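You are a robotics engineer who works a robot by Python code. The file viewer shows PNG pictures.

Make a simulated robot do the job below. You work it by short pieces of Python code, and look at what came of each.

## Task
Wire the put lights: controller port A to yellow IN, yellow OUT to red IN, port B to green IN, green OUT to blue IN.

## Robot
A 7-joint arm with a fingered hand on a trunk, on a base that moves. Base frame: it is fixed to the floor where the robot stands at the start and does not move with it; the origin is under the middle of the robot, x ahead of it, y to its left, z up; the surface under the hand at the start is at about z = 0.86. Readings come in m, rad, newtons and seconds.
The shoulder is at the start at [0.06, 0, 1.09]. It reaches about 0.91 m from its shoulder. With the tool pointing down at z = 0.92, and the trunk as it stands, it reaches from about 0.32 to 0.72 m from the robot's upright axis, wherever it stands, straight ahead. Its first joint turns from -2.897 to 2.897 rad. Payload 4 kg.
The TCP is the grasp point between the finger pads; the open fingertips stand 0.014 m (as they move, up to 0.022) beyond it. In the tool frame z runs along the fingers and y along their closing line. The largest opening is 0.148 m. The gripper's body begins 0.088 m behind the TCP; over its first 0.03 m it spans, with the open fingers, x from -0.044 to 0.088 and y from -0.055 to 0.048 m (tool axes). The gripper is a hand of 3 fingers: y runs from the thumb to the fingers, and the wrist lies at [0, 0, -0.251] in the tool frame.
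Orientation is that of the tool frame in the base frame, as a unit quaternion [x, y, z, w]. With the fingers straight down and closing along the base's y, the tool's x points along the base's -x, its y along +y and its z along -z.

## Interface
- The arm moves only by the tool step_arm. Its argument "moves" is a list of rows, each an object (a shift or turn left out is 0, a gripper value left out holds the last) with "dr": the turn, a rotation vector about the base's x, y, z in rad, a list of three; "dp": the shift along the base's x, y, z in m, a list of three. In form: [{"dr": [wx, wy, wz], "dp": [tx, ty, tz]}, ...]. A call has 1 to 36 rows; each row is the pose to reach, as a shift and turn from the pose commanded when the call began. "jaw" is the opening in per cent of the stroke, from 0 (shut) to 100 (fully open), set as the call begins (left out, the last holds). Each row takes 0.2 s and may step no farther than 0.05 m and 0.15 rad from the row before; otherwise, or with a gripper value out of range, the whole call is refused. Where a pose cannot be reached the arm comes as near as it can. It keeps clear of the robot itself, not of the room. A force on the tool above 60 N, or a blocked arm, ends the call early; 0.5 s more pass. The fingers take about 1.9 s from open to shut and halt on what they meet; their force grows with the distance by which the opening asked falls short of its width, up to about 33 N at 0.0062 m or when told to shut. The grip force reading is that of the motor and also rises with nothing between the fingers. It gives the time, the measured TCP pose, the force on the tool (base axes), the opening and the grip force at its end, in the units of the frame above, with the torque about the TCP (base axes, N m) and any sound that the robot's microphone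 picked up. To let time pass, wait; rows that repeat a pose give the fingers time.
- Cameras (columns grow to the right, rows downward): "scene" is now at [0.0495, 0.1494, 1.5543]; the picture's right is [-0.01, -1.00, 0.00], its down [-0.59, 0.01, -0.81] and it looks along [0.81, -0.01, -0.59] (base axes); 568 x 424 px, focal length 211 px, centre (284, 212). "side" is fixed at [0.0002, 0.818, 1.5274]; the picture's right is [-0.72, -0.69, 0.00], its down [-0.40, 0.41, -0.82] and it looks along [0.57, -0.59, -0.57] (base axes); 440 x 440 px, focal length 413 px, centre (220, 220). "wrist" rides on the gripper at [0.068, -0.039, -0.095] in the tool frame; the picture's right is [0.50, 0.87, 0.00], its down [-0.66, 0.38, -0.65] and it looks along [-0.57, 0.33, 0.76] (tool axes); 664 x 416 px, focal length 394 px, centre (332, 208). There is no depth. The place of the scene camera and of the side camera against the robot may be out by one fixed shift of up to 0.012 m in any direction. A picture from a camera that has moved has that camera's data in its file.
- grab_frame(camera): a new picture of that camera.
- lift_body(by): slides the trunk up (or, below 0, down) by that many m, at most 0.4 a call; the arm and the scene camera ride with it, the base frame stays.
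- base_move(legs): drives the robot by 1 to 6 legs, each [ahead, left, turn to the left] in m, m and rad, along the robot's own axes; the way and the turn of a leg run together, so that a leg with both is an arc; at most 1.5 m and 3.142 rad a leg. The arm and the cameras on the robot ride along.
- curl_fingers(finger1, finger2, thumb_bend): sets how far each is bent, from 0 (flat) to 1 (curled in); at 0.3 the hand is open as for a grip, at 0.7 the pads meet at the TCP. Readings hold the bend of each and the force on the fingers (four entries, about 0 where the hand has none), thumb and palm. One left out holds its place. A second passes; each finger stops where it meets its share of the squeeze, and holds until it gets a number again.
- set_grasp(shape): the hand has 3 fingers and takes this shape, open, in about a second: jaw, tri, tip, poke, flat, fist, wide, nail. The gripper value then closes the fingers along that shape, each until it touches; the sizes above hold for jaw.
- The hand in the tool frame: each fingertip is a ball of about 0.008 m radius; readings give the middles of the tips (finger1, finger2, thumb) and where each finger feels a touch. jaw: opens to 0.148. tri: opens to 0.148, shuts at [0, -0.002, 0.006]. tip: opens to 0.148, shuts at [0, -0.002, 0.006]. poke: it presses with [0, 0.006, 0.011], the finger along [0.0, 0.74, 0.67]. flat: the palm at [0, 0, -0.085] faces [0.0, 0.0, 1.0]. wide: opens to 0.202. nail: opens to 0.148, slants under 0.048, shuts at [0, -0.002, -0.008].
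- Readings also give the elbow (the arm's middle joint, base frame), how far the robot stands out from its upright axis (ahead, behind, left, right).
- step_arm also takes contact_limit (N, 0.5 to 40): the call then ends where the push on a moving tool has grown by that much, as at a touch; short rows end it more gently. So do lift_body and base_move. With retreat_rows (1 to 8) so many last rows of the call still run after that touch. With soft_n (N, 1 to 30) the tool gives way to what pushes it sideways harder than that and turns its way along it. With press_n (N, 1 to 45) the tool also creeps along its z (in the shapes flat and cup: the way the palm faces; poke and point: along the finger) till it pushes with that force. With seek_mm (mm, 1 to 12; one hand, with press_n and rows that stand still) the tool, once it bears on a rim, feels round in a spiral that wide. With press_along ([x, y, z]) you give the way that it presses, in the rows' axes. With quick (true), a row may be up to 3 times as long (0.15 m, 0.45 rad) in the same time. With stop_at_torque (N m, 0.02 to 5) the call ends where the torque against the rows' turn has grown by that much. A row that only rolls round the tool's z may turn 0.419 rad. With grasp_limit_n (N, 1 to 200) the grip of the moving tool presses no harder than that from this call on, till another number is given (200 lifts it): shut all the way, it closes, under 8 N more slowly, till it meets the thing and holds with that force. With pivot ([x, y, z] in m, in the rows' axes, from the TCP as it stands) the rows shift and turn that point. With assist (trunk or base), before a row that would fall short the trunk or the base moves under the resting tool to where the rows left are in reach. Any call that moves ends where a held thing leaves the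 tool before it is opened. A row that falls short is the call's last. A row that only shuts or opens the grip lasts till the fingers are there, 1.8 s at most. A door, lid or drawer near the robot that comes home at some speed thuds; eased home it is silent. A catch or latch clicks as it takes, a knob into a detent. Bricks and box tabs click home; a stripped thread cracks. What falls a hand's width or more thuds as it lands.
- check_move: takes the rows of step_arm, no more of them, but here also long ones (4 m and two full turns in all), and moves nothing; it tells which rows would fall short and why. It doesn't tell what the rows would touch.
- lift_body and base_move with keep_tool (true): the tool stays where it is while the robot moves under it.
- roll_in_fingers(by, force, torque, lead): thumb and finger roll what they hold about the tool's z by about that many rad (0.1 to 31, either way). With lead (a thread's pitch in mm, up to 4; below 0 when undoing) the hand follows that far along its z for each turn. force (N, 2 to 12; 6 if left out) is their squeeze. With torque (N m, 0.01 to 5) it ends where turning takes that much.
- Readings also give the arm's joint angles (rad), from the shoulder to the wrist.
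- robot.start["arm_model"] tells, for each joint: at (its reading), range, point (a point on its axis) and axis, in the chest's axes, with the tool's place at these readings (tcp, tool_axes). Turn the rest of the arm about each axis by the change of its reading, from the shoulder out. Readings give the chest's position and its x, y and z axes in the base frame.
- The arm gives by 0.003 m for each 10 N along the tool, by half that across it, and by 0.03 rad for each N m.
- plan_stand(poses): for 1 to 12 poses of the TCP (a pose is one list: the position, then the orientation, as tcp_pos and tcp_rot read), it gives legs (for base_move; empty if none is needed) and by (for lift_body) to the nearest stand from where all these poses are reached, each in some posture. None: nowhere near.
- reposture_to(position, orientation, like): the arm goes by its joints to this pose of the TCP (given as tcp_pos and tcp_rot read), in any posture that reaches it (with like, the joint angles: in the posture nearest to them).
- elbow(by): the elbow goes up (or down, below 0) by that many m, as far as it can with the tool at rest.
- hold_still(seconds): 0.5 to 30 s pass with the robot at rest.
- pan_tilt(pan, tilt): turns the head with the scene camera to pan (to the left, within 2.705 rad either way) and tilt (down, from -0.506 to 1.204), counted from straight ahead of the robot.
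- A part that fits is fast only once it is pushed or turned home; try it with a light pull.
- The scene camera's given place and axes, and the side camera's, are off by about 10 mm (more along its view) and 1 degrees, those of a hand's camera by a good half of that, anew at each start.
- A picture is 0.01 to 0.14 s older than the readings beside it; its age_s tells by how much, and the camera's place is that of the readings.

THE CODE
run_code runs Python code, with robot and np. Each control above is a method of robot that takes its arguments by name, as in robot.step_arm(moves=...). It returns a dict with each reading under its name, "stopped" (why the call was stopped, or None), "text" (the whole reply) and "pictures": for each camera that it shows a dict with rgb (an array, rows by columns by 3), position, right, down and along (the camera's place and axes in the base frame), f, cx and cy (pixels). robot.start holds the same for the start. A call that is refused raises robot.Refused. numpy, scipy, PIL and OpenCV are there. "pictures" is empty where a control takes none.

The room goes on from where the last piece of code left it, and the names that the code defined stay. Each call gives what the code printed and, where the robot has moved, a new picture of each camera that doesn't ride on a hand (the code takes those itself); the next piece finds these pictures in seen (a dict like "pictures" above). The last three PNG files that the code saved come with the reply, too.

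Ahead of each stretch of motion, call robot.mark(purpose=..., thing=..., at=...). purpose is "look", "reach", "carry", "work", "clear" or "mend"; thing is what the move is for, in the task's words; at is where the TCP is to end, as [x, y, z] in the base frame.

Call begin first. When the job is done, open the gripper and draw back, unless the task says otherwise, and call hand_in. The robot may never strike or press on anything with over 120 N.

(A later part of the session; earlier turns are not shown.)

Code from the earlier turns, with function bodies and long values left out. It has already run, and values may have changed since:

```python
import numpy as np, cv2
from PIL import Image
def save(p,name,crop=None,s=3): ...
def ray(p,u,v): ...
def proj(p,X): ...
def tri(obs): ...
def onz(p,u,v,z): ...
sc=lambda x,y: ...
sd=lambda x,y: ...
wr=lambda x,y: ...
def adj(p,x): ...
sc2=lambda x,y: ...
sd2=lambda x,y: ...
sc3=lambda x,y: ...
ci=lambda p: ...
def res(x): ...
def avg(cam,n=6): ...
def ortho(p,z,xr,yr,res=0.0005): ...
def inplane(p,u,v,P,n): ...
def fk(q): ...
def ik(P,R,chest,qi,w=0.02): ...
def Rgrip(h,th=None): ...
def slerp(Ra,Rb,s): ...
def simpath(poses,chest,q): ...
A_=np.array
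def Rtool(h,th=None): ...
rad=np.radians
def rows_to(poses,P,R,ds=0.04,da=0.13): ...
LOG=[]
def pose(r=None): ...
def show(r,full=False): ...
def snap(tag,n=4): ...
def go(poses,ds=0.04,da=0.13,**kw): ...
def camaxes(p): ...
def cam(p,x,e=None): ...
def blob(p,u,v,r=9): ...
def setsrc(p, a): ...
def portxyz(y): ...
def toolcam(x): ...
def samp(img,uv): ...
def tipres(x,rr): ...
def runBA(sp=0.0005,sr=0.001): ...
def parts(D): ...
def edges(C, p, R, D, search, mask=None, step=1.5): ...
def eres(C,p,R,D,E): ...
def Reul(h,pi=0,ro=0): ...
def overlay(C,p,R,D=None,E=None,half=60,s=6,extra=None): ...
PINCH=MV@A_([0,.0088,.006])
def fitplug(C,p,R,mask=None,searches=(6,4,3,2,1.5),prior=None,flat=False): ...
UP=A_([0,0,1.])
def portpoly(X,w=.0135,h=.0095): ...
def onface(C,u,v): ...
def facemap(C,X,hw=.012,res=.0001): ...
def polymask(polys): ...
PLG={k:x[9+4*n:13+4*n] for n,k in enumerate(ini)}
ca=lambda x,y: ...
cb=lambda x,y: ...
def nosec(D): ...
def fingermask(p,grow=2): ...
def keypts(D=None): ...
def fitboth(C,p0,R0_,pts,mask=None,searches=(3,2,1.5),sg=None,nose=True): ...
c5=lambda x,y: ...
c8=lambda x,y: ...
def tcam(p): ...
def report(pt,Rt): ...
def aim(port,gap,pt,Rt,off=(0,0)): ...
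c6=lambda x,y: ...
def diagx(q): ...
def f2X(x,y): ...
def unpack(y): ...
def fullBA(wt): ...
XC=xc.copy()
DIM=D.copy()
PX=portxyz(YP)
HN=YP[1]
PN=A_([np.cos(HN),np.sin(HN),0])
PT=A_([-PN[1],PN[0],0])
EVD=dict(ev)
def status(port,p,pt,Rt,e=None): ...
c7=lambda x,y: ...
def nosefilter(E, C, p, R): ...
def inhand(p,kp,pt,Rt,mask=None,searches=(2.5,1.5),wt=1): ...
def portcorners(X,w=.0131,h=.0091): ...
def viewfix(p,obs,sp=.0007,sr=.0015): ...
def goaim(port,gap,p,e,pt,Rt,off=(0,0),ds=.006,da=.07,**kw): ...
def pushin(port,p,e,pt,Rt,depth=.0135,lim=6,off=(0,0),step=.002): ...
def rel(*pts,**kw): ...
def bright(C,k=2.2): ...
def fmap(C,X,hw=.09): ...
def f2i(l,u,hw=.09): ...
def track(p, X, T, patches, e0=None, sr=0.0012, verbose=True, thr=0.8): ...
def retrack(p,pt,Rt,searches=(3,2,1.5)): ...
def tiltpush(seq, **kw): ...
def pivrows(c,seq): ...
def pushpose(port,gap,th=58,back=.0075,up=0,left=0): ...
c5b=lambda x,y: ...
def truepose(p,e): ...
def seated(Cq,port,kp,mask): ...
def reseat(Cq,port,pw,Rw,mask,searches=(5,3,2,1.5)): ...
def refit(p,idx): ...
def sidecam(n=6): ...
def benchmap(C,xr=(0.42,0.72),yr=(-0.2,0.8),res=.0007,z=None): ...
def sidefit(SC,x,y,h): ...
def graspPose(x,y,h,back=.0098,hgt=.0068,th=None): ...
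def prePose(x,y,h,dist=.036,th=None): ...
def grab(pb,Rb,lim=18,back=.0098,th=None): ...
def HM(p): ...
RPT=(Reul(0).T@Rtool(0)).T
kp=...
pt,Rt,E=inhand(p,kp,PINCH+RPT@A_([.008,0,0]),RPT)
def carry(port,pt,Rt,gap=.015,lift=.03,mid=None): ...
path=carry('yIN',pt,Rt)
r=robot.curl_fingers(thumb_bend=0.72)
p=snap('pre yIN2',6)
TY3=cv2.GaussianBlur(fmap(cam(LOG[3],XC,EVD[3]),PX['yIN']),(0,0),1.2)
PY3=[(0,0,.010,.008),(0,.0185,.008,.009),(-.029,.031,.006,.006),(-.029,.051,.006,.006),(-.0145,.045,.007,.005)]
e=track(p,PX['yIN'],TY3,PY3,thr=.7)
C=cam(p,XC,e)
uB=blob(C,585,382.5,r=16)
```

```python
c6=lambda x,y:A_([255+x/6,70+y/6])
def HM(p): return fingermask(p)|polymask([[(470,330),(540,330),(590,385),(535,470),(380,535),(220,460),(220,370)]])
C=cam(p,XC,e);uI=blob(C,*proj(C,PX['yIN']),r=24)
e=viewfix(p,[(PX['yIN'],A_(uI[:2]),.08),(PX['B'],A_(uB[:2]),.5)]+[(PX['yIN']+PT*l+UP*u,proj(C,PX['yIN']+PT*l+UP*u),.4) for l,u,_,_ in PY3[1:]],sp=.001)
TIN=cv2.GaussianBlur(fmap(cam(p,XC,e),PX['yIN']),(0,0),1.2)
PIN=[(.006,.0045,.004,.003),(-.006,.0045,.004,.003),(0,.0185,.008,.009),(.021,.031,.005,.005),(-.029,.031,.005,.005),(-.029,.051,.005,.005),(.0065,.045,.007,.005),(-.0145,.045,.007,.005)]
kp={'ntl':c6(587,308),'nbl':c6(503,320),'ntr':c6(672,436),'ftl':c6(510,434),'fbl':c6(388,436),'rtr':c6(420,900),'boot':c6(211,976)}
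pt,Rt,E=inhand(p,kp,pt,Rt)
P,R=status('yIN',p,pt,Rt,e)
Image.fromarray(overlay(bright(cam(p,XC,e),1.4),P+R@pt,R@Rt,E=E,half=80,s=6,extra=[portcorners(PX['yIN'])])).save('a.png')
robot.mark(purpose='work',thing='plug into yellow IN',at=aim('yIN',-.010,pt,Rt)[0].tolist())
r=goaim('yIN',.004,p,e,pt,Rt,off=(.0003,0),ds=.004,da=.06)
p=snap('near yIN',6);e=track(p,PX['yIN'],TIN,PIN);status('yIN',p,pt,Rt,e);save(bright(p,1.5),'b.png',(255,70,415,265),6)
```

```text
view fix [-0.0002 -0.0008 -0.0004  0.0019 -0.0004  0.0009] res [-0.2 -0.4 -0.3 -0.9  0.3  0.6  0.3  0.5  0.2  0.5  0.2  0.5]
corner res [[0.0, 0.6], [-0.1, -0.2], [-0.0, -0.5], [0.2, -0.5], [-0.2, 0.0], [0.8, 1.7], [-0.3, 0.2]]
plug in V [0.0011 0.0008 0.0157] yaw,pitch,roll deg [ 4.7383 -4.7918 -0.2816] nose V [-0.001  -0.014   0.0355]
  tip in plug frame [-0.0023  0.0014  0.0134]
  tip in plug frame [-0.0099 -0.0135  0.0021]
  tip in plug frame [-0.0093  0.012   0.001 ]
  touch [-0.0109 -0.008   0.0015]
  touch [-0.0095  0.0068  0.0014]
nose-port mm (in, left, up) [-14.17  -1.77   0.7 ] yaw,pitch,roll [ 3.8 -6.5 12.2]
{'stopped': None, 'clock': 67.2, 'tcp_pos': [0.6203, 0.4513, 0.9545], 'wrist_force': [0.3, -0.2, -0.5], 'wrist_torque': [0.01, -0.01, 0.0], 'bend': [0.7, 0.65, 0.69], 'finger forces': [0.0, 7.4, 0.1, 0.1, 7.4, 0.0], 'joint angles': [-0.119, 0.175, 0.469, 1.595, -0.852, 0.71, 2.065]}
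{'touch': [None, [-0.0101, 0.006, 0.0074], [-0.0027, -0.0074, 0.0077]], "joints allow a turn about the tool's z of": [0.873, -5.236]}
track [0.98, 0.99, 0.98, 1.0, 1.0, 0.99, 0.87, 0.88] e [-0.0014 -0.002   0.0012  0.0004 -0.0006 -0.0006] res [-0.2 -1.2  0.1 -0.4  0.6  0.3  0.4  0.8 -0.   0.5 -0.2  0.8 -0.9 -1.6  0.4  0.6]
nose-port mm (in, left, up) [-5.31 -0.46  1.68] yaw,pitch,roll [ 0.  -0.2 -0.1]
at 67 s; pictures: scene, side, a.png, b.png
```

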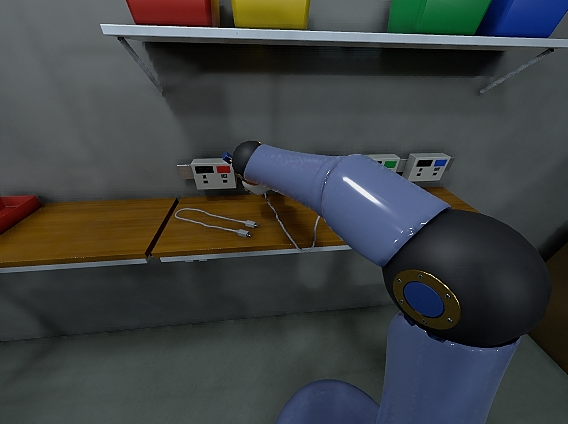

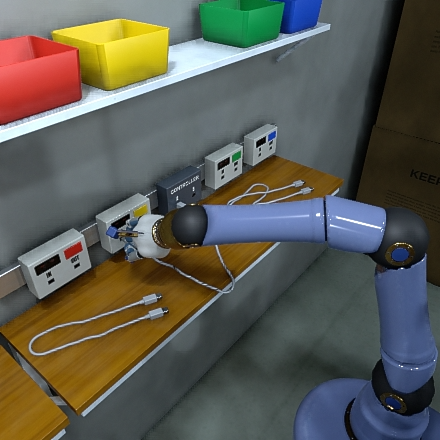

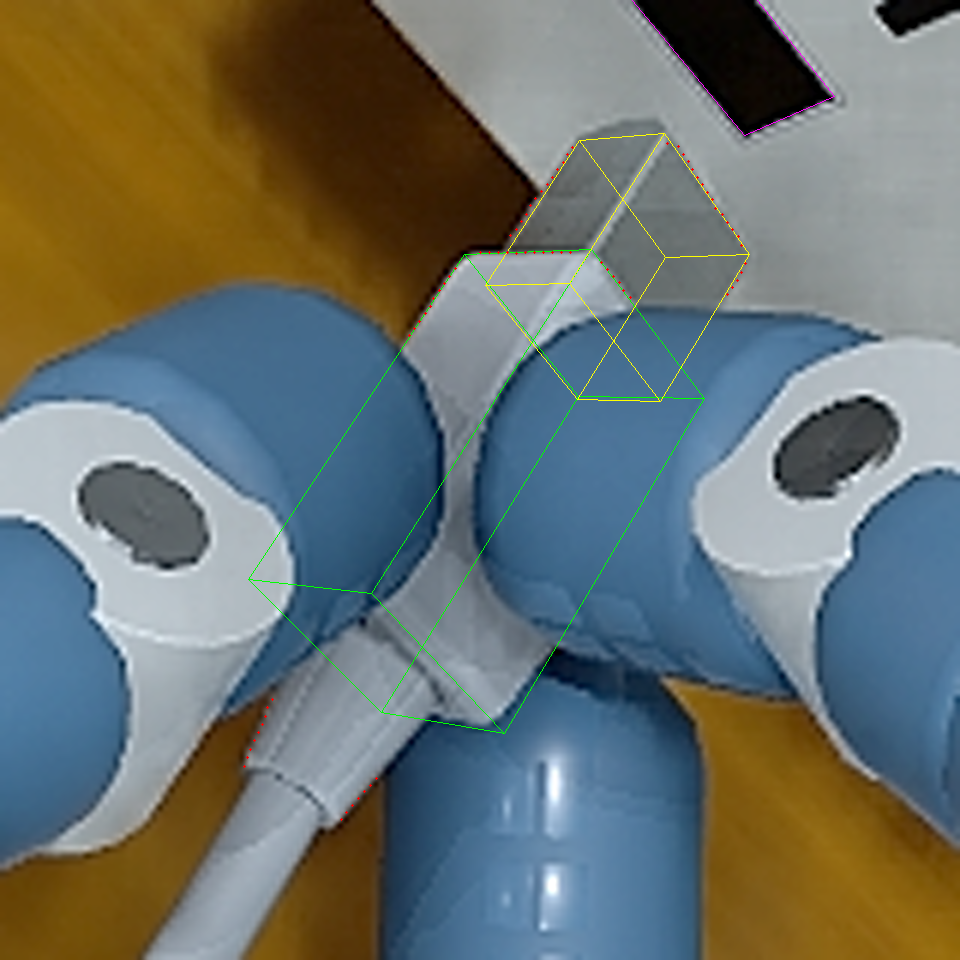

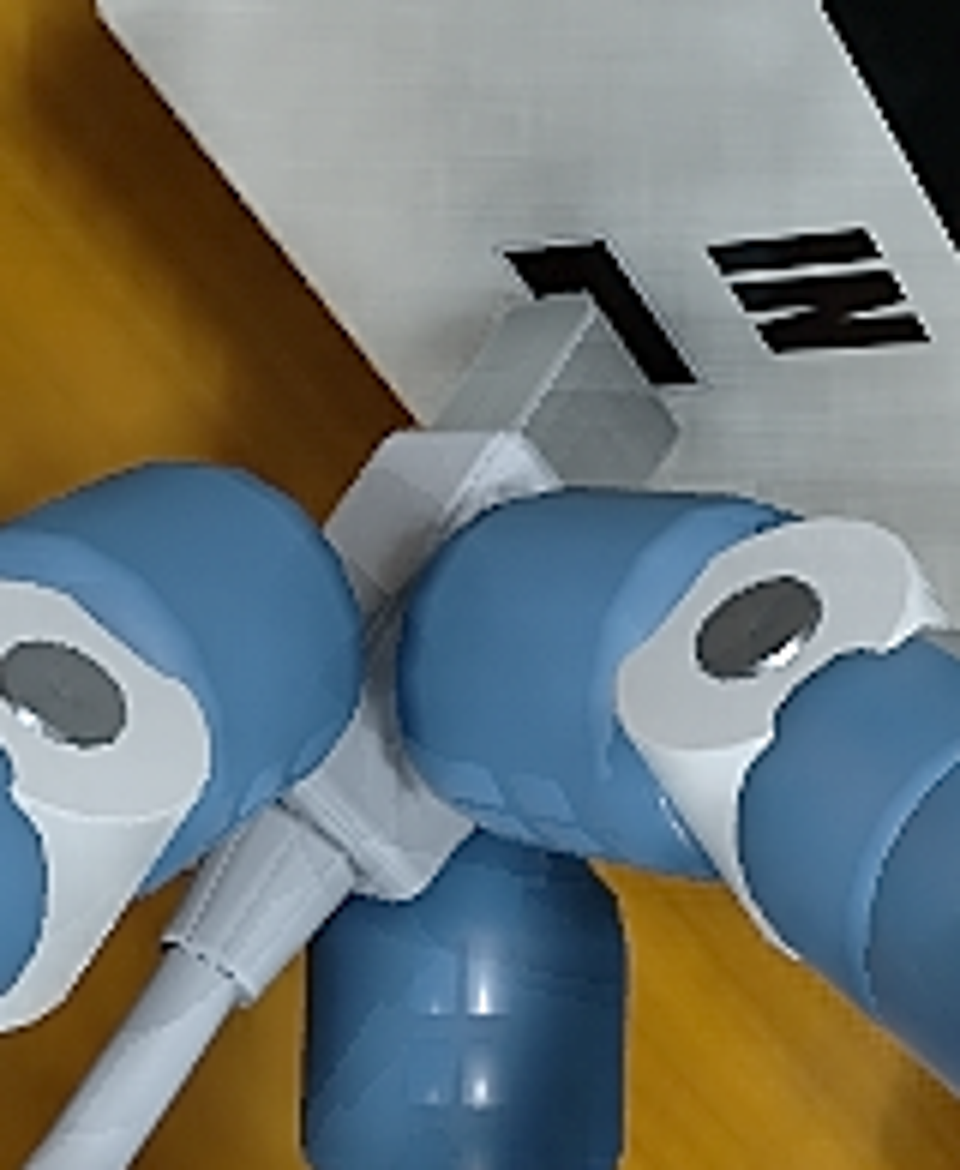

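```python
kp={'ntl':c6(593,302),'nbl':c6(509,314),'ntr':c6(679,430),'ftl':c6(513,432),'fbl':c6(392,432),'rtr':c6(419,898),'boot':c6(205,972)}
pt,Rt,E=inhand(p,kp,pt,Rt)
def offs(port,p,e,pt,Rt):
    P,R=status(port,p,pt,Rt,e);d=P+R@(pt+Rt@keypts()['nose'])-PX[port];return A_([d@PN,d@PT,d@UP])*1e3
o=offs('yIN',p,e,pt,Rt);dl,du=.4-o[1],.3-o[2];di=-3-o[0]
r=rel((di/2,dl,du),(di,dl,du))
p=snap('near yIN2',6);e=track(p,PX['yIN'],TIN,PIN);offs('yIN',p,e,pt,Rt);save(bright(p,1.5),'b.png',(255,70,415,265),6)
```

```text
corner res [[0.1, 0.9], [0.3, -0.2], [0.3, -0.4], [0.1, -0.3], [0.1, -0.1], [0.7, 1.8], [0.3, 0.5]]
plug in V [0.0012 0.0007 0.0161] yaw,pitch,roll deg [ 5.5771 -6.8425 -0.9585] nose V [-0.0012 -0.0148  0.0354]
  tip in plug frame [-0.0021  0.0014  0.0137]
  tip in plug frame [-0.0115 -0.014   0.0026]
  tip in plug frame [-0.0094  0.0123  0.0017]
  touch [-0.0108 -0.008   0.0015]
  touch [-0.0093  0.0072  0.0012]
nose-port mm (in, left, up) [-4.98 -0.29  2.35] yaw,pitch,roll [ 0.9 -2.3 -0.7]
{'stopped': None, 'clock': 67.9, 'tcp_pos': [0.6217, 0.452, 0.954], 'wrist_force': [-1.2, 0.2, -0.4], 'wrist_torque': [0.0, 0.0, 0.04], 'bend': [0.7, 0.65, 0.69], 'finger forces': [0.0, 7.4, 0.0, 0.1, 7.4, 0.0], 'joint angles': [-0.122, 0.183, 0.468, 1.592, -0.857, 0.71, 2.07]}
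{'touch': [None, [-0.0093, 0.007, 0.0063], [-0.0034, -0.0067, 0.0068]], "joints allow a turn about the tool's z of": [0.873, -5.236]}
track [0.98, 0.99, 0.98, 1.0, 1.0, 1.0, 0.9, 0.84] e [-0.0006 -0.0019 -0.0003  0.0002 -0.0005 -0.0002] res [-0.  -0.9  0.2 -0.6  0.4  0.5  0.2  1.1 -0.2 -0.2  0.1  0.6 -1.  -1.3  0.4  0.8]
nose-port mm (in, left, up) [-2.69  0.3   0.28] yaw,pitch,roll [ 0.8 -2.2 -0.8]
at 68 s; pictures: scene, side, b.png
```

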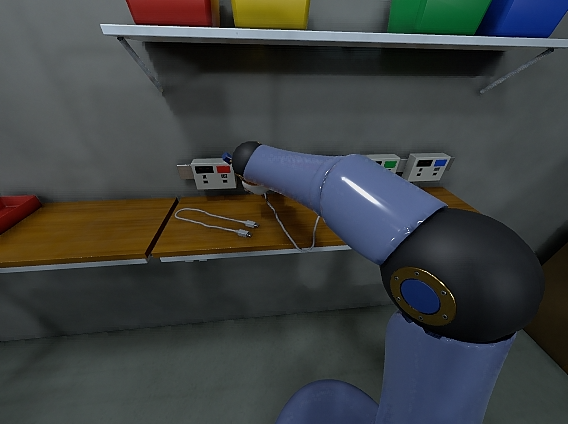

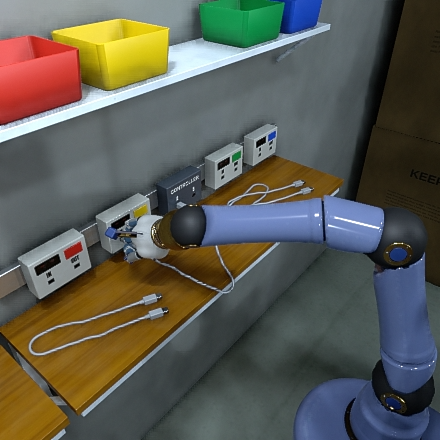

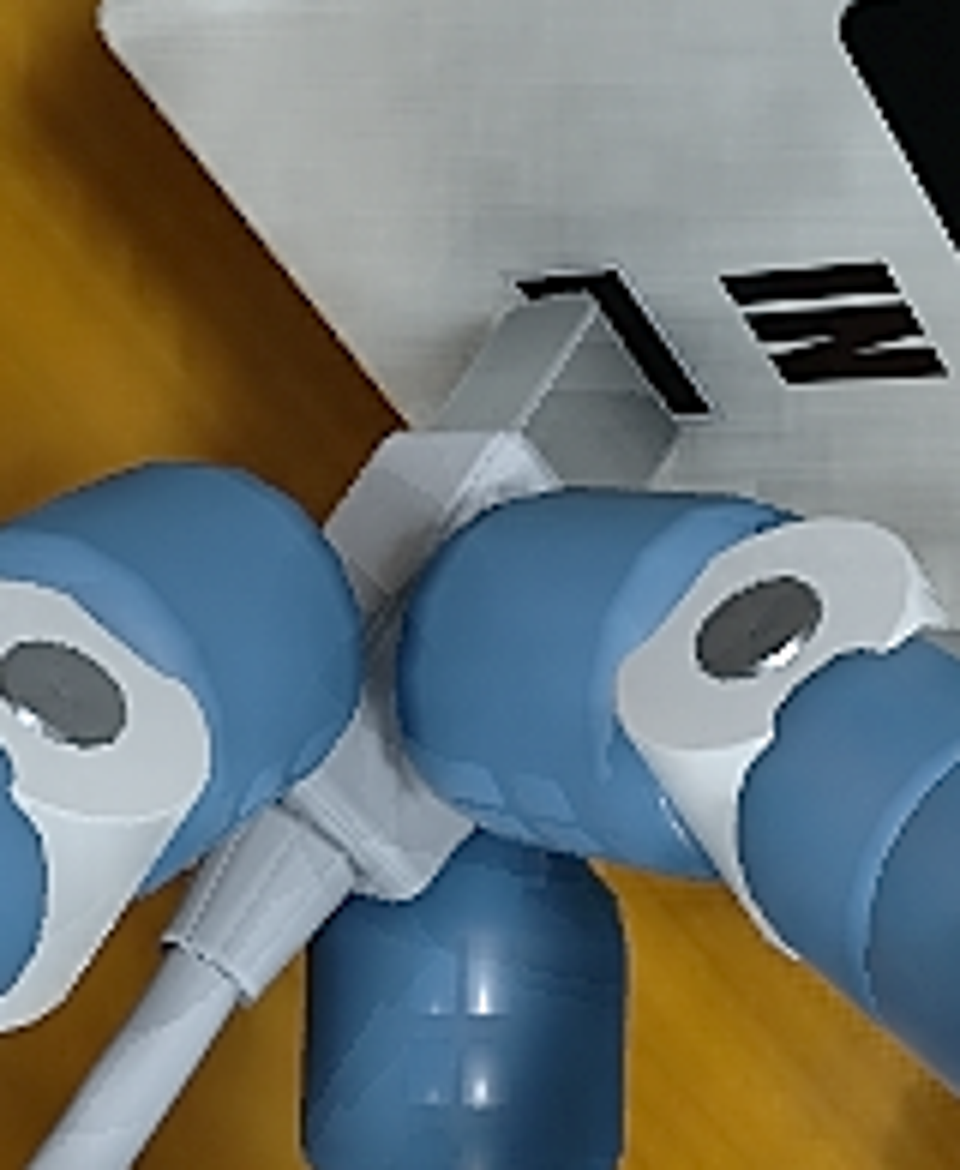

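```python
r=rel((1.2,0,0),(2.4,0,0),(3.6,0,.1),(5,.1,.3),(6.5,.2,.6),(8,.2,.8),contact_limit=3.5)
p=snap('in yIN',6);e=track(p,PX['yIN'],TIN,PIN);offs('yIN',p,e,pt,Rt);save(bright(p,1.5),'b.png',(255,70,415,265),6)
```

```text
{'stopped': "stopped in row 6: the force on the tool changed by as much as was asked; the commanded pose now lies on the row's line, as far along as the tool got", 'clock': 69.7, 'tcp_pos': [0.6278, 0.4522, 0.955], 'wrist_force': [2.2, -0.5, -0.2], 'wrist_torque': [0.0, 0.0, -0.03], 'bend': [0.7, 0.65, 0.69], 'finger forces': [0.0, 7.9, 0.1, 0.1, 7.6, 0.0], 'joint angles': [-0.126, 0.199, 0.466, 1.569, -0.86, 0.716, 2.065]}
{'touch': [None, [-0.0098, 0.0068, 0.0069], [-0.0036, -0.0071, 0.0065]], "joints allow a turn about the tool's z of": [0.873, -5.236], 'stopped in row 6': "the force on the tool changed by as much as was asked; the commanded pose now lies on the row's line, as far along as the tool got"}
track [0.85, 0.7, 0.98, 1.0, 0.89, 1.0, 0.87, 0.79] e [-0.0011 -0.0007 -0.0003 -0.0004  0.0002 -0.0002] res [-0.6 -0.1  0.9  0.4  0.6  0.7  0.   0.7  0.2  0.1 -1.3 -1.8]
nose-port mm (in, left, up) [2.95 1.3  1.25] yaw,pitch,roll [ 0.8 -2.2 -0.7]
at 70 s; pictures: scene, side, b.png
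```

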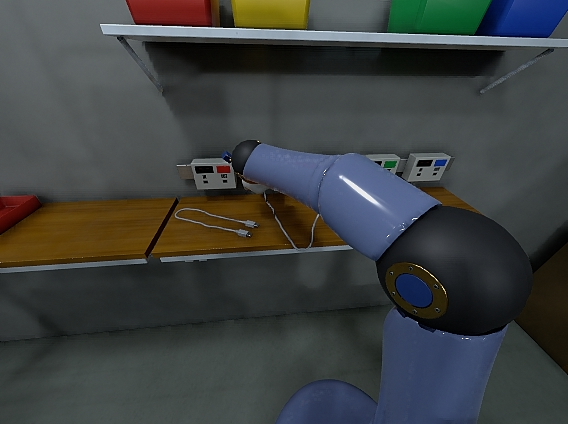

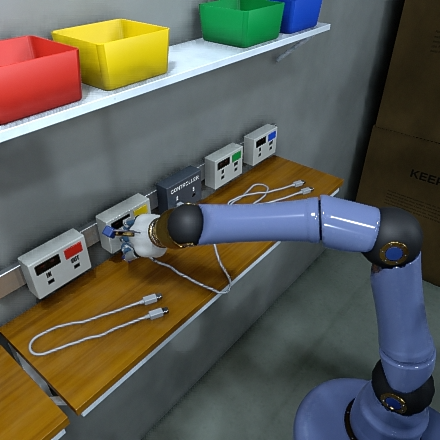

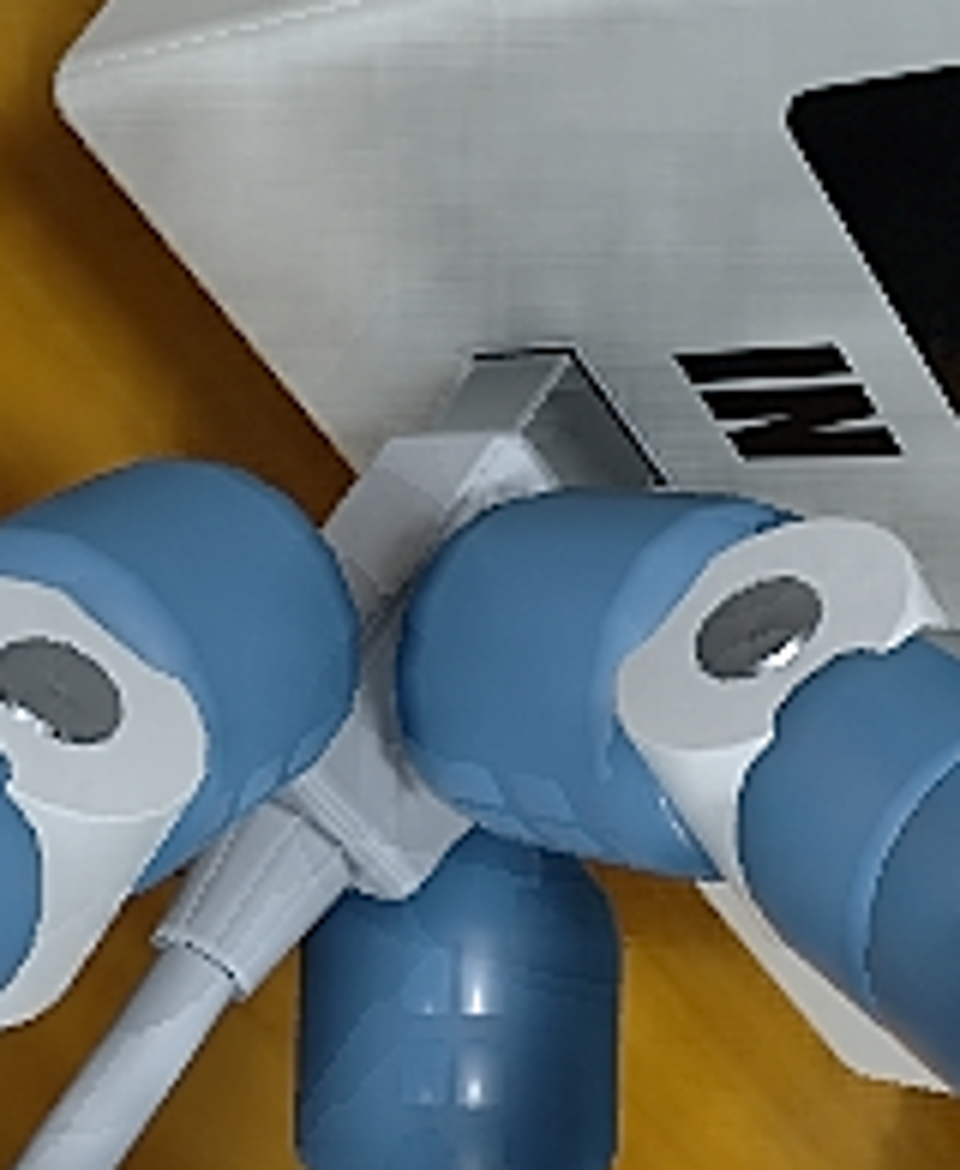

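```python
r=rel((2,-.3,0),(4,-.5,0),(6,-.5,0),(8,-.5,0),(10,-.5,0),(11.5,-.5,0),(11.5,-.5,0),(11.5,-.5,0),contact_limit=14)
p=snap('push yIN',6);e=track(p,PX['yIN'],TIN,PIN);offs('yIN',p,e,pt,Rt)
P,R=truepose(p,e);Cq=cam(p,XC,e);pw,Rw,E=reseat(Cq,'yIN',P+R@pt-PN*.001,Reul(HN),HM(p));report(R.T@(pw-P),R.T@Rw)
Image.fromarray(overlay(bright(Cq,1.4),pw,Rw,E=E,half=80,s=6,extra=[portcorners(PX['yIN'])])).save('a.png')
```

```text
{'stopped': None, 'clock': 71.5, 'tcp_pos': [0.6377, 0.4522, 0.9548], 'wrist_force': [-2.8, -1.3, -0.6], 'wrist_torque': [-0.02, 0.01, 0.01], 'bend': [0.7, 0.67, 0.69], 'finger forces': [0.0, 6.2, 0.0, 0.1, 5.4, 0.0], 'joint angles': [-0.127, 0.232, 0.463, 1.525, -0.859, 0.726, 2.046]}
{'mean force': [-3.34, -0.59, -0.92], 'touch': [None, [-0.0099, 0.006, 0.0072], [-0.0015, -0.0075, 0.0061]], "joints allow a turn about the tool's z of": [1.047, -5.236]}
track [0.64, 0.51, 0.27, 1.0, 0.19, 0.1, 0.64, -0.01] e [-0.0004 -0.0011  0.0003  0.     -0.     -0.    ] res [0.  0.1]
nose-port mm (in, left, up) [13.47  0.07  1.5 ] yaw,pitch,roll [ 0.8 -2.  -0.7]
nose in,left,up [10.3  0.   0.3] body gap 0.8 [-1.6892 -0.4942 -0.8404] 0.3826368771624014
plug in V [0.0004 0.0032 0.0139] yaw,pitch,roll deg [ 3.0795 -5.3653 -0.9141] nose V [-0.0009 -0.0119  0.0335]
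  tip in plug frame [0.0007 0.0003 0.0142]
  tip in plug frame [-0.0088 -0.0122  0.0028]
  tip in plug frame [-0.0068  0.0107  0.0026]
  touch [-0.0073 -0.0093  0.002 ]
  touch [-0.007   0.0065  0.0033]
at 72 s; pictures: scene, side, a.png
```

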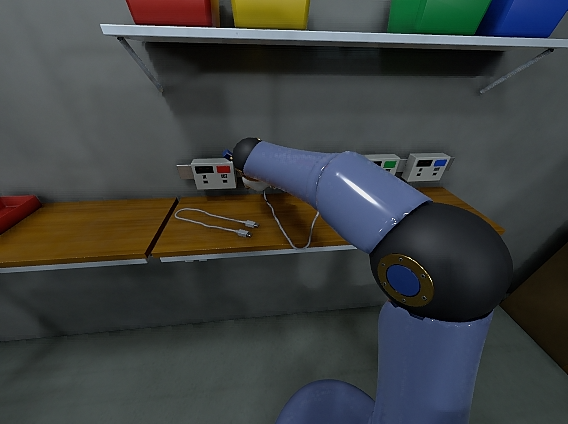

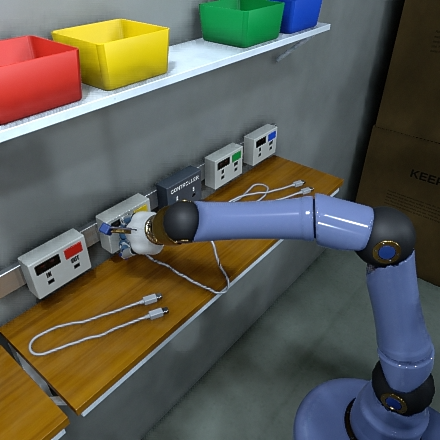

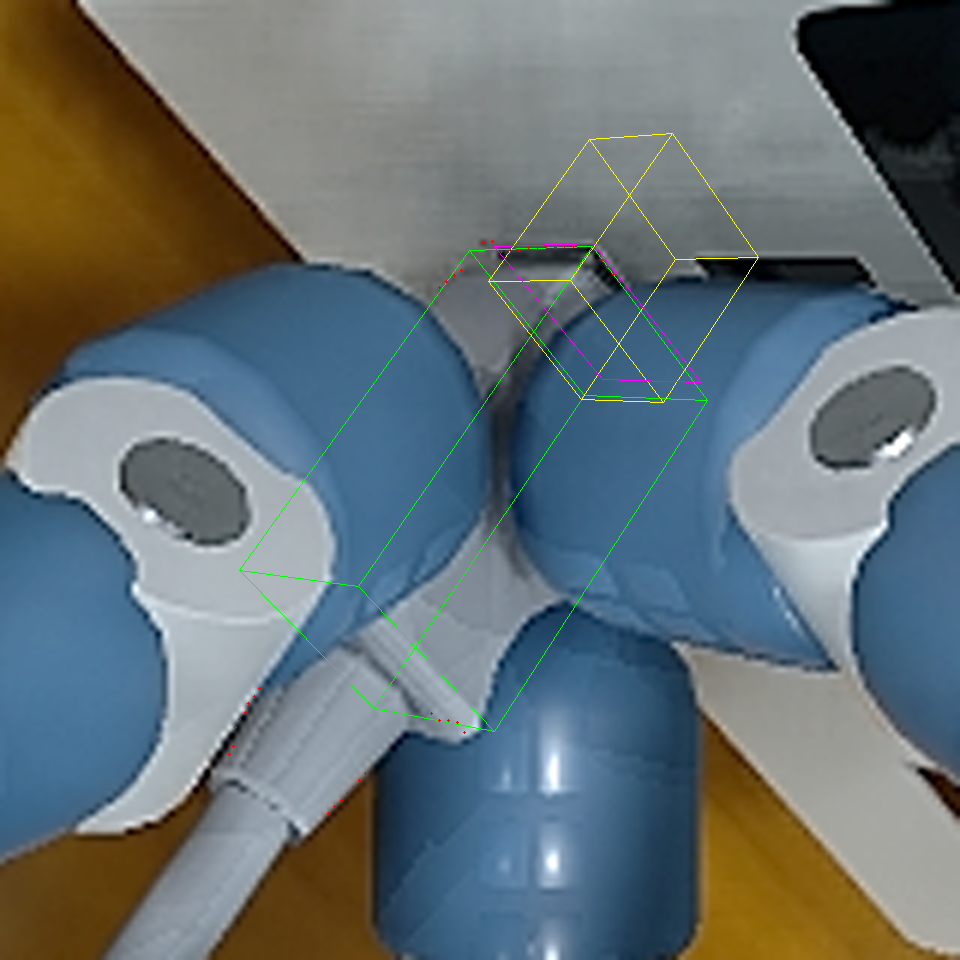

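```python
def behind(port,gap,th=58,dz=0):
    P,R=pose();Pp,Rp=pushpose(port,gap,th=th,up=dz)
    robot.mark(purpose='work',thing='plug into '+NAME[port],at=(Pp+PN*(gap+.001)).tolist())
    r=robot.curl_fingers(finger2=0.645,thumb_bend=0.65);show(r);print(r['fingertips'])
    P,R=pose()
    r=go([(Pp,Rp)],ds=.006,da=.06,grasp_limit_n=9);return r
NAME={'A':'controller port A','B':'controller port B','yIN':'yellow IN','yOUT':'yellow OUT','redIN':'red IN','gIN':'green IN','gOUT':'green OUT','bIN':'blue IN'}
r=behind('yIN',.0035)
p=snap('behind yIN',6);e=track(p,PX['yIN'],TIN,PIN);P,R=truepose(p,e);Cq=cam(p,XC,e)
pw,Rw,E=reseat(Cq,'yIN',PX['yIN']-PN*(.003+DIM[0]/2),Reul(HN),fingermask(p));report(R.T@(pw-P),R.T@Rw)
Image.fromarray(overlay(bright(Cq,1.4),pw,Rw,E=E,half=80,s=6,extra=[portcorners(PX['yIN'])])).save('a.png')
```

```text
{'stopped': None, 'clock': 72.4, 'tcp_pos': [0.6385, 0.4536, 0.9549], 'wrist_force': [0.4, -0.5, 0.7], 'wrist_torque': [-0.01, 0.02, -0.02], 'bend': [0.7, 0.64, 0.64], 'finger forces': [0.0, 0.1, 0.1, 0.0, 0.0, 0.1], 'joint angles': [-0.127, 0.234, 0.463, 1.525, -0.86, 0.723, 2.046]}
{'mean force': [-1.12, -0.19, -0.28]}
[[0.0074, 0.0042, 0.0058], [-0.0169, 0.01, 0.0059], [0.0, -0.0181, 0.006]]
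{'stopped': None, 'clock': 73.7, 'tcp_pos': [0.6197, 0.4461, 0.9522], 'wrist_force': [0.4, 1.2, 0.6], 'wrist_torque': [-0.01, -0.01, 0.01], 'bend': [0.7, 0.64, 0.64], 'finger forces': [0.8, 0.0, 0.0, 0.0, 0.0, 0.0], 'joint angles': [-0.091, 0.119, 0.436, 1.719, -0.92, 0.517, 2.098]}
{'touch': [[0.0028, 0.0021, 0.0123], None, None], "joints allow a turn about the tool's z of": [0.873, -5.236]}
track [0.75, 0.74, 0.99, 1.0, 1.0, 1.0, 0.96, 0.94] e [ 0.0002 -0.0005  0.0001  0.0001 -0.0001 -0.0002] res [ 0.3 -0.3  0.   0.2  0.2  0.  -0.5  0.1 -0.2 -0.5  0.3  0.6]
nose in,left,up [ 8.1 -0.2  0.2] body gap 3.0 [-1.1461  0.4931 -0.9261] 0.24255840781645488
plug in V [-0.0024 -0.0066  0.0251] yaw,pitch,roll deg [-1.1916  0.4431 -0.8018] nose V [-0.0019 -0.0196  0.0462]
  tip in plug frame [-0.0154 -0.0029  0.0117]
  tip in plug frame [-0.0245 -0.0195 -0.0035]
  tip in plug frame [-0.0247  0.0128 -0.0032]
  touch [-0.0124 -0.0032  0.004 ]
at 74 s; pictures: scene, side, a.png
```

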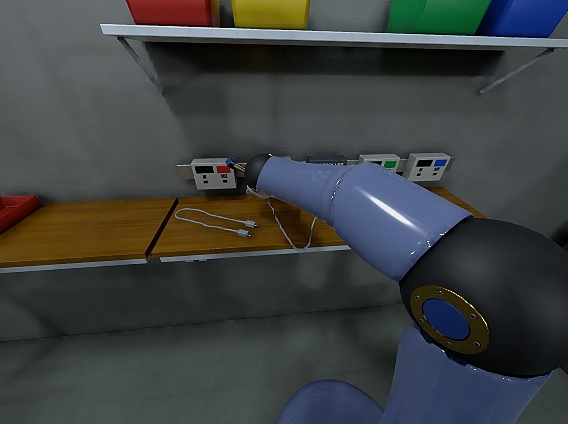

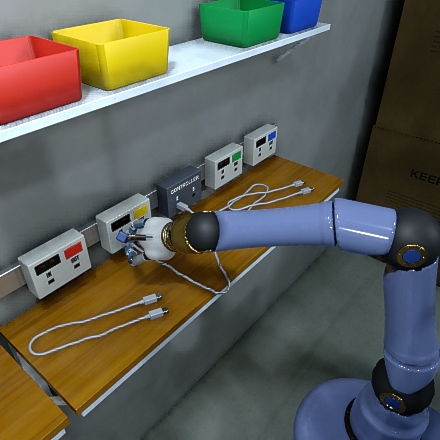

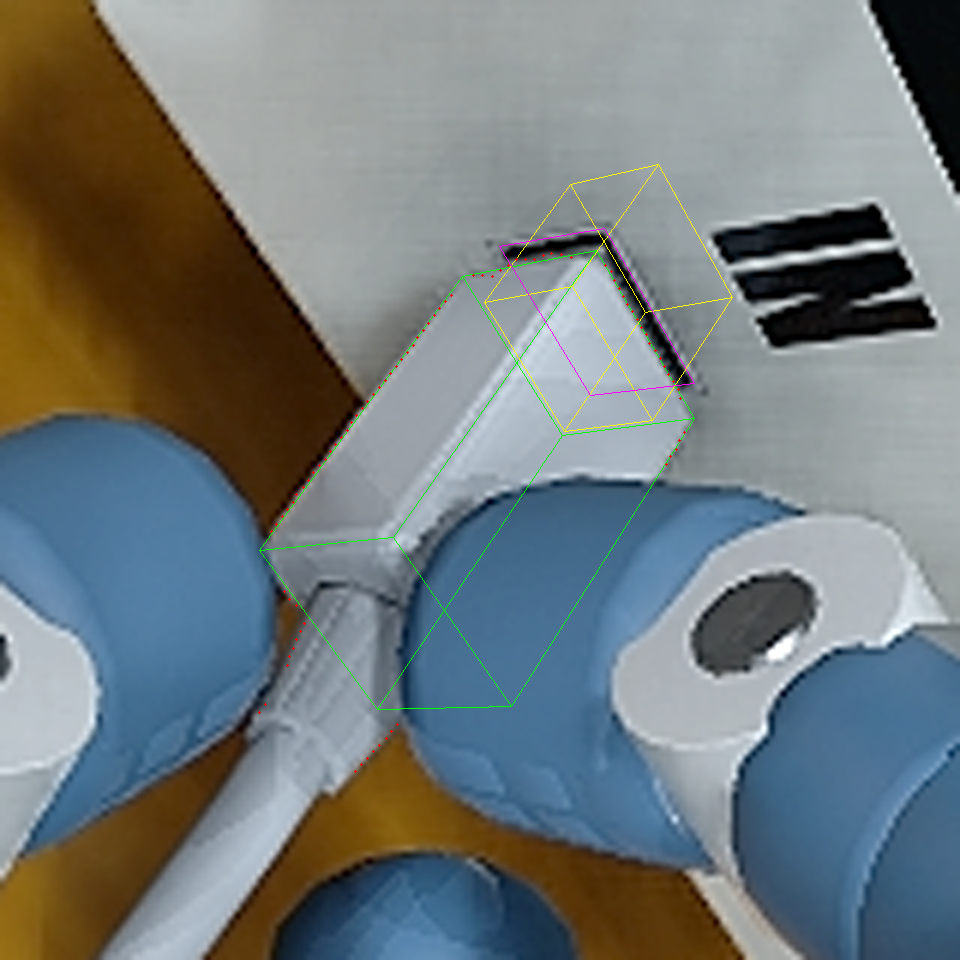

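```python
r=rel((.5,1.5,.3),(1.2,2.7,.5),(1.2,2.7,.5),(1.2,2.7,.5),(1.2,2.7,.5),jaw=4);print(r['fingertips'],r['finger_gap'])
p=snap('boot yIN',6);e=track(p,PX['yIN'],TIN,PIN);P,R=truepose(p,e);Cq=cam(p,XC,e)
pw,Rw,E=reseat(Cq,'yIN',pw,Rw,fingermask(p),(3,2,1.5));report(R.T@(pw-P),R.T@Rw)
Image.fromarray(overlay(bright(Cq,1.4),pw,Rw,E=E,half=80,s=6,extra=[portcorners(PX['yIN'])])).save('a.png')
```

```text
{'stopped': None, 'clock': 75.0, 'tcp_pos': [0.6207, 0.4483, 0.9516], 'wrist_force': [-0.4, -0.9, 1.1], 'wrist_torque': [0.01, -0.03, 0.0], 'bend': [0.71, 0.69, 0.68], 'finger forces': [3.7, 2.1, 0.0, 0.1, 1.7, 0.0], 'joint angles': [-0.098, 0.124, 0.438, 1.714, -0.925, 0.524, 2.105]}
{'mean force': [-0.61, -0.7, 0.98], 'touch': [[0.0019, 0.001, 0.0101], [-0.0046, 0.0012, 0.0068], [-0.0002, -0.0056, 0.0062]], "joints allow a turn about the tool's z of": [0.873, -5.236]}
[[0.0052, 0.0032, 0.0046], [-0.009, 0.0058, 0.0052], [0.0006, -0.0108, 0.0048]] 0.0063
track [0.78, 0.79, 0.98, 1.0, 0.99, 1.0, 0.92, 0.94] e [-0.0005 -0.0004  0.0008  0.     -0.0001 -0.0003] res [ 0.4  0.1  0.   0.3 -0.2  0.  -0.2  0.6 -0.2 -1.2  0.2  0.1]
nose in,left,up [ 8.3 -0.5  0. ] body gap 2.8 [-1.9331 -0.6534 -2.1307] 0.16815700113973442
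plug in V [-0.0001 -0.0058  0.0253] yaw,pitch,roll deg [-1.969  -0.6705 -2.1114] nose V [ 0.0007 -0.0192  0.0462]
  tip in plug frame [-0.0173 -0.0013  0.0114]
  tip in plug frame [-0.0224 -0.0105  0.0015]
  tip in plug frame [-0.0234  0.0087  0.0024]
  touch [-0.0148 -0.0007  0.0051]
  touch [-0.0204 -0.0042  0.0021]
  touch [-0.021   0.0038  0.0031]
at 75 s; pictures: scene, side, a.png
```

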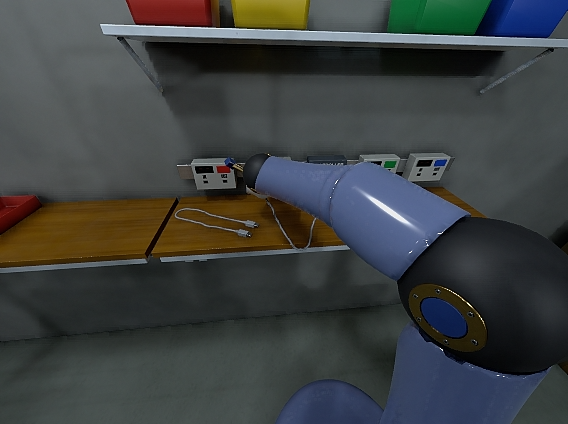

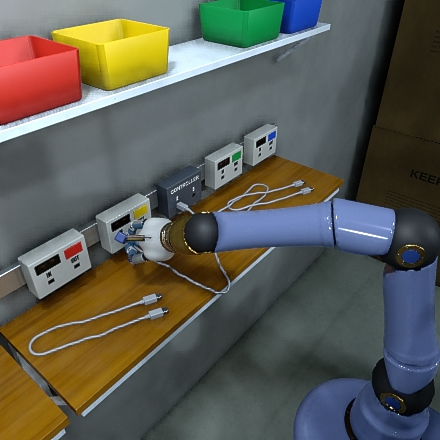

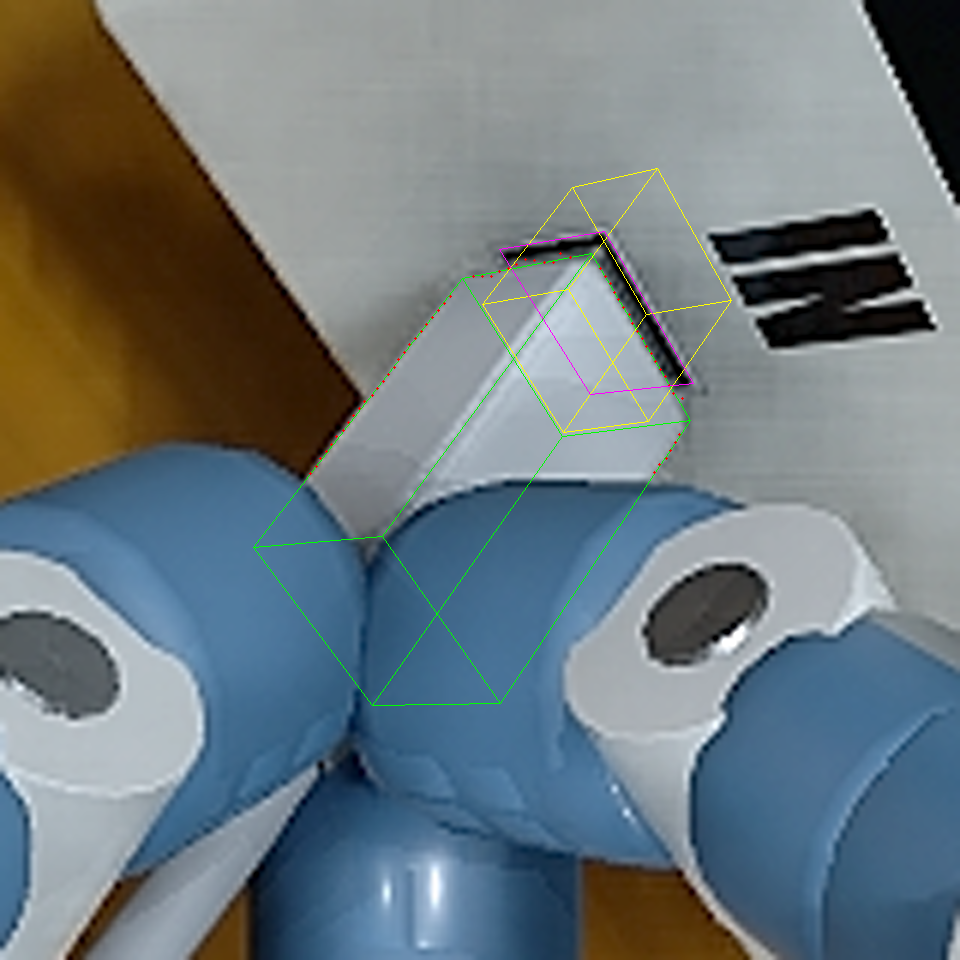

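```python
r=robot.curl_fingers(finger1=0.665);show(r)
r=rel((2,0,0),(4,0,0),(6,0,0),(8,0,0),(10,0,0),(11,0,0),(11,0,0),(11,0,0),contact_limit=18)
def check(port,T,PP,tag):
    global p,e,pw,Rw
    p=snap(tag,6);e=track(p,PX[port],T,PP);P,R=truepose(p,e);Cq=cam(p,XC,e)
    pw,Rw,E=reseat(Cq,port,pw,Rw,fingermask(p),(4,3,2,1.5));report(R.T@(pw-P),R.T@Rw)
    Image.fromarray(overlay(bright(Cq,1.4),pw,Rw,E=E,half=80,s=6,extra=[portcorners(PX[port])])).save('a.png')
check('yIN',TIN,PIN,'seat yIN')
```

```text
{'stopped': None, 'clock': 75.9, 'tcp_pos': [0.6207, 0.4484, 0.9512], 'wrist_force': [0.0, -1.3, 1.1], 'wrist_torque': [-0.01, 0.01, 0.0], 'bend': [0.68, 0.69, 0.68], 'finger forces': [0.0, 1.8, 0.0, 0.0, 1.4, 0.1], 'joint angles': [-0.098, 0.124, 0.438, 1.714, -0.925, 0.524, 2.105]}
{'mean force': [-0.13, -0.03, 0.74], 'touch': [None, [-0.0062, -0.0002, 0.0076], [-0.0043, -0.0062, 0.007]]}
{'stopped': None, 'clock': 77.7, 'tcp_pos': [0.6275, 0.4496, 0.9533], 'wrist_force': [-11.5, -2.7, 0.3], 'wrist_torque': [-0.04, 0.14, -0.03], 'bend': [0.67, 0.68, 0.68], 'finger forces': [0.0, 8.7, 0.0, 0.1, 5.5, 0.1], 'joint angles': [-0.098, 0.147, 0.438, 1.682, -0.916, 0.536, 2.086]}
{'mean force': [-11.38, -1.91, 0.66], 'touch': [None, [-0.0096, 0.0016, 0.0124], [-0.0015, -0.0074, 0.0092]], "joints allow a turn about the tool's z of": [0.873, -5.236], 'heard': 'snap'}
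track [0.15, 0.19, 0.93, 1.0, 0.08, 0.98, 0.56, 0.94] e [-0.0014 -0.0008  0.0007  0.0005 -0.0005 -0.0005] res [ 0.3 -0.9  0.2  0.1  0.   4.7 -0.5 -1.2]
nose in,left,up [ 9.7 -0.3  0.1] body gap 1.4 [-3.0214 -1.1484 -1.5178] 0.13533463992956696
plug in V [-0.0005 -0.002   0.0223] yaw,pitch,roll deg [-2.8276 -1.3641 -1.3848] nose V [ 0.0007 -0.0157  0.043 ]
  tip in plug frame [-0.0074 -0.0016  0.0191]
  tip in plug frame [-0.019  -0.0111  0.0022]
  tip in plug frame [-0.0188  0.0071  0.0036]
  touch [-0.0132 -0.0073 -0.0027]
  touch [-0.0151  0.0044  0.0015]
at 78 s; pictures: scene, side, a.png
```

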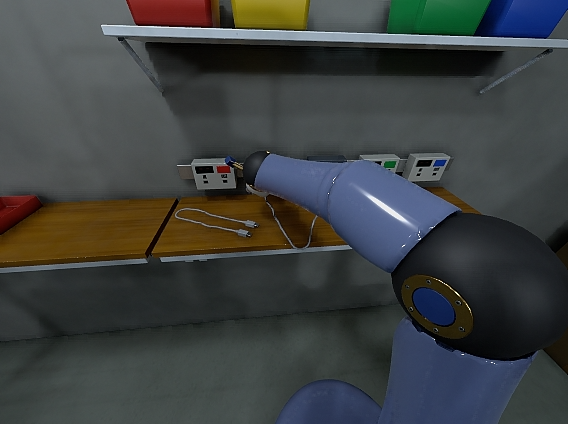

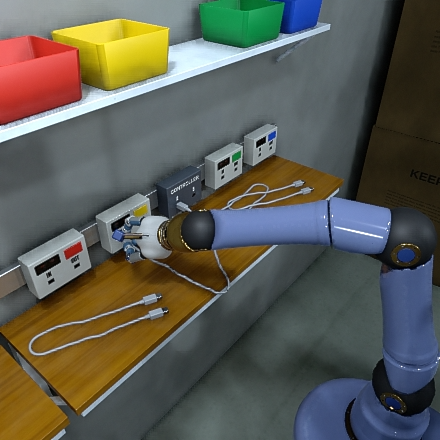

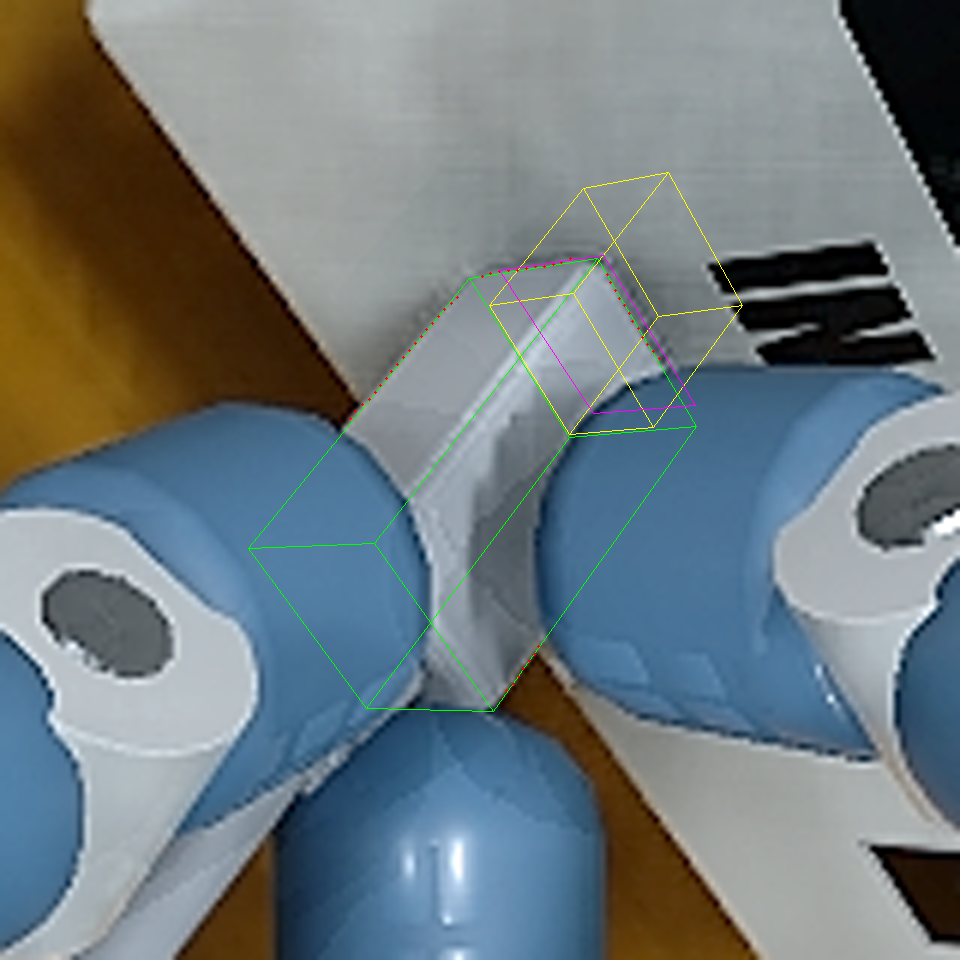

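```python
def release(port,out=.045,up=.04):
    P,R=pose()
    robot.mark(purpose='clear',thing='plug in '+NAME[port],at=(P-PN*out+UP*up).tolist())
    r=go([(P-PN*.005,R),(P-PN*.008,R),(P-PN*.013+UP*.003,R),(P-PN*.026+UP*.014,R),(P-PN*out+UP*up,R)],ds=.035,jaw=16.5);return r
r=release('yIN',.07,.06)
p=snap('left yIN',6);e=track(p,PX['yIN'],TIN,PIN[2:]);Cq=cam(p,XC,e)
pw,Rw,E=reseat(Cq,'yIN',pw,Rw,fingermask(p),(3,2,1.5));save(p,'b.png',None,2)
SC=sidecam();Image.fromarray(benchmap(SC)).save('a.png')
for k,c in(('c1a',(.527,.482,rad(-110))),('c1b',(.488,.498,rad(-110)))):
    pb,Rb,E,e_=sidefit(SC,*c);PLG[k]=np.r_[pb,np.arctan2(Rb[1,0],Rb[0,0])];print(k,PLG[k],np.degrees(PLG[k][3]),e_)
```

```text
{'stopped': None, 'clock': 79.3, 'tcp_pos': [0.5593, 0.4443, 1.0104], 'wrist_force': [0.1, -0.3, -0.3], 'wrist_torque': [-0.01, -0.01, 0.0], 'bend': [0.64, 0.63, 0.63], 'finger forces': [0.0, 0.1, 0.0, 0.0, 0.0, 0.0], 'joint angles': [-0.087, -0.07, 0.447, 1.737, -0.661, 0.62, 1.888]}
{"joints allow a turn about the tool's z of": [1.047, -4.887]}
track [0.99, 1.0, 0.99, 1.0, 0.97, 0.92] e [ 0.0005 -0.002  -0.0005 -0.     -0.     -0.0002] res [ 0.2 -0.2  0.4  0.5  0.  -0.3  0.1  0.  -0.1  0.  -0.5 -0. ]
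nose in,left,up [10.3  0.2 -0. ] body gap 0.8 [-0.9732 -1.9326  0.4413] 0.16801099867641467
c1a [ 0.5296  0.4839  0.8683 -1.9093] -109.39313248859773 0.106771990376178
c1b [ 0.4889  0.4997  0.8683 -1.8969] -108.68301873407755 0.11228947641968312
at 79 s; pictures: scene, side, b.png, a.png
```

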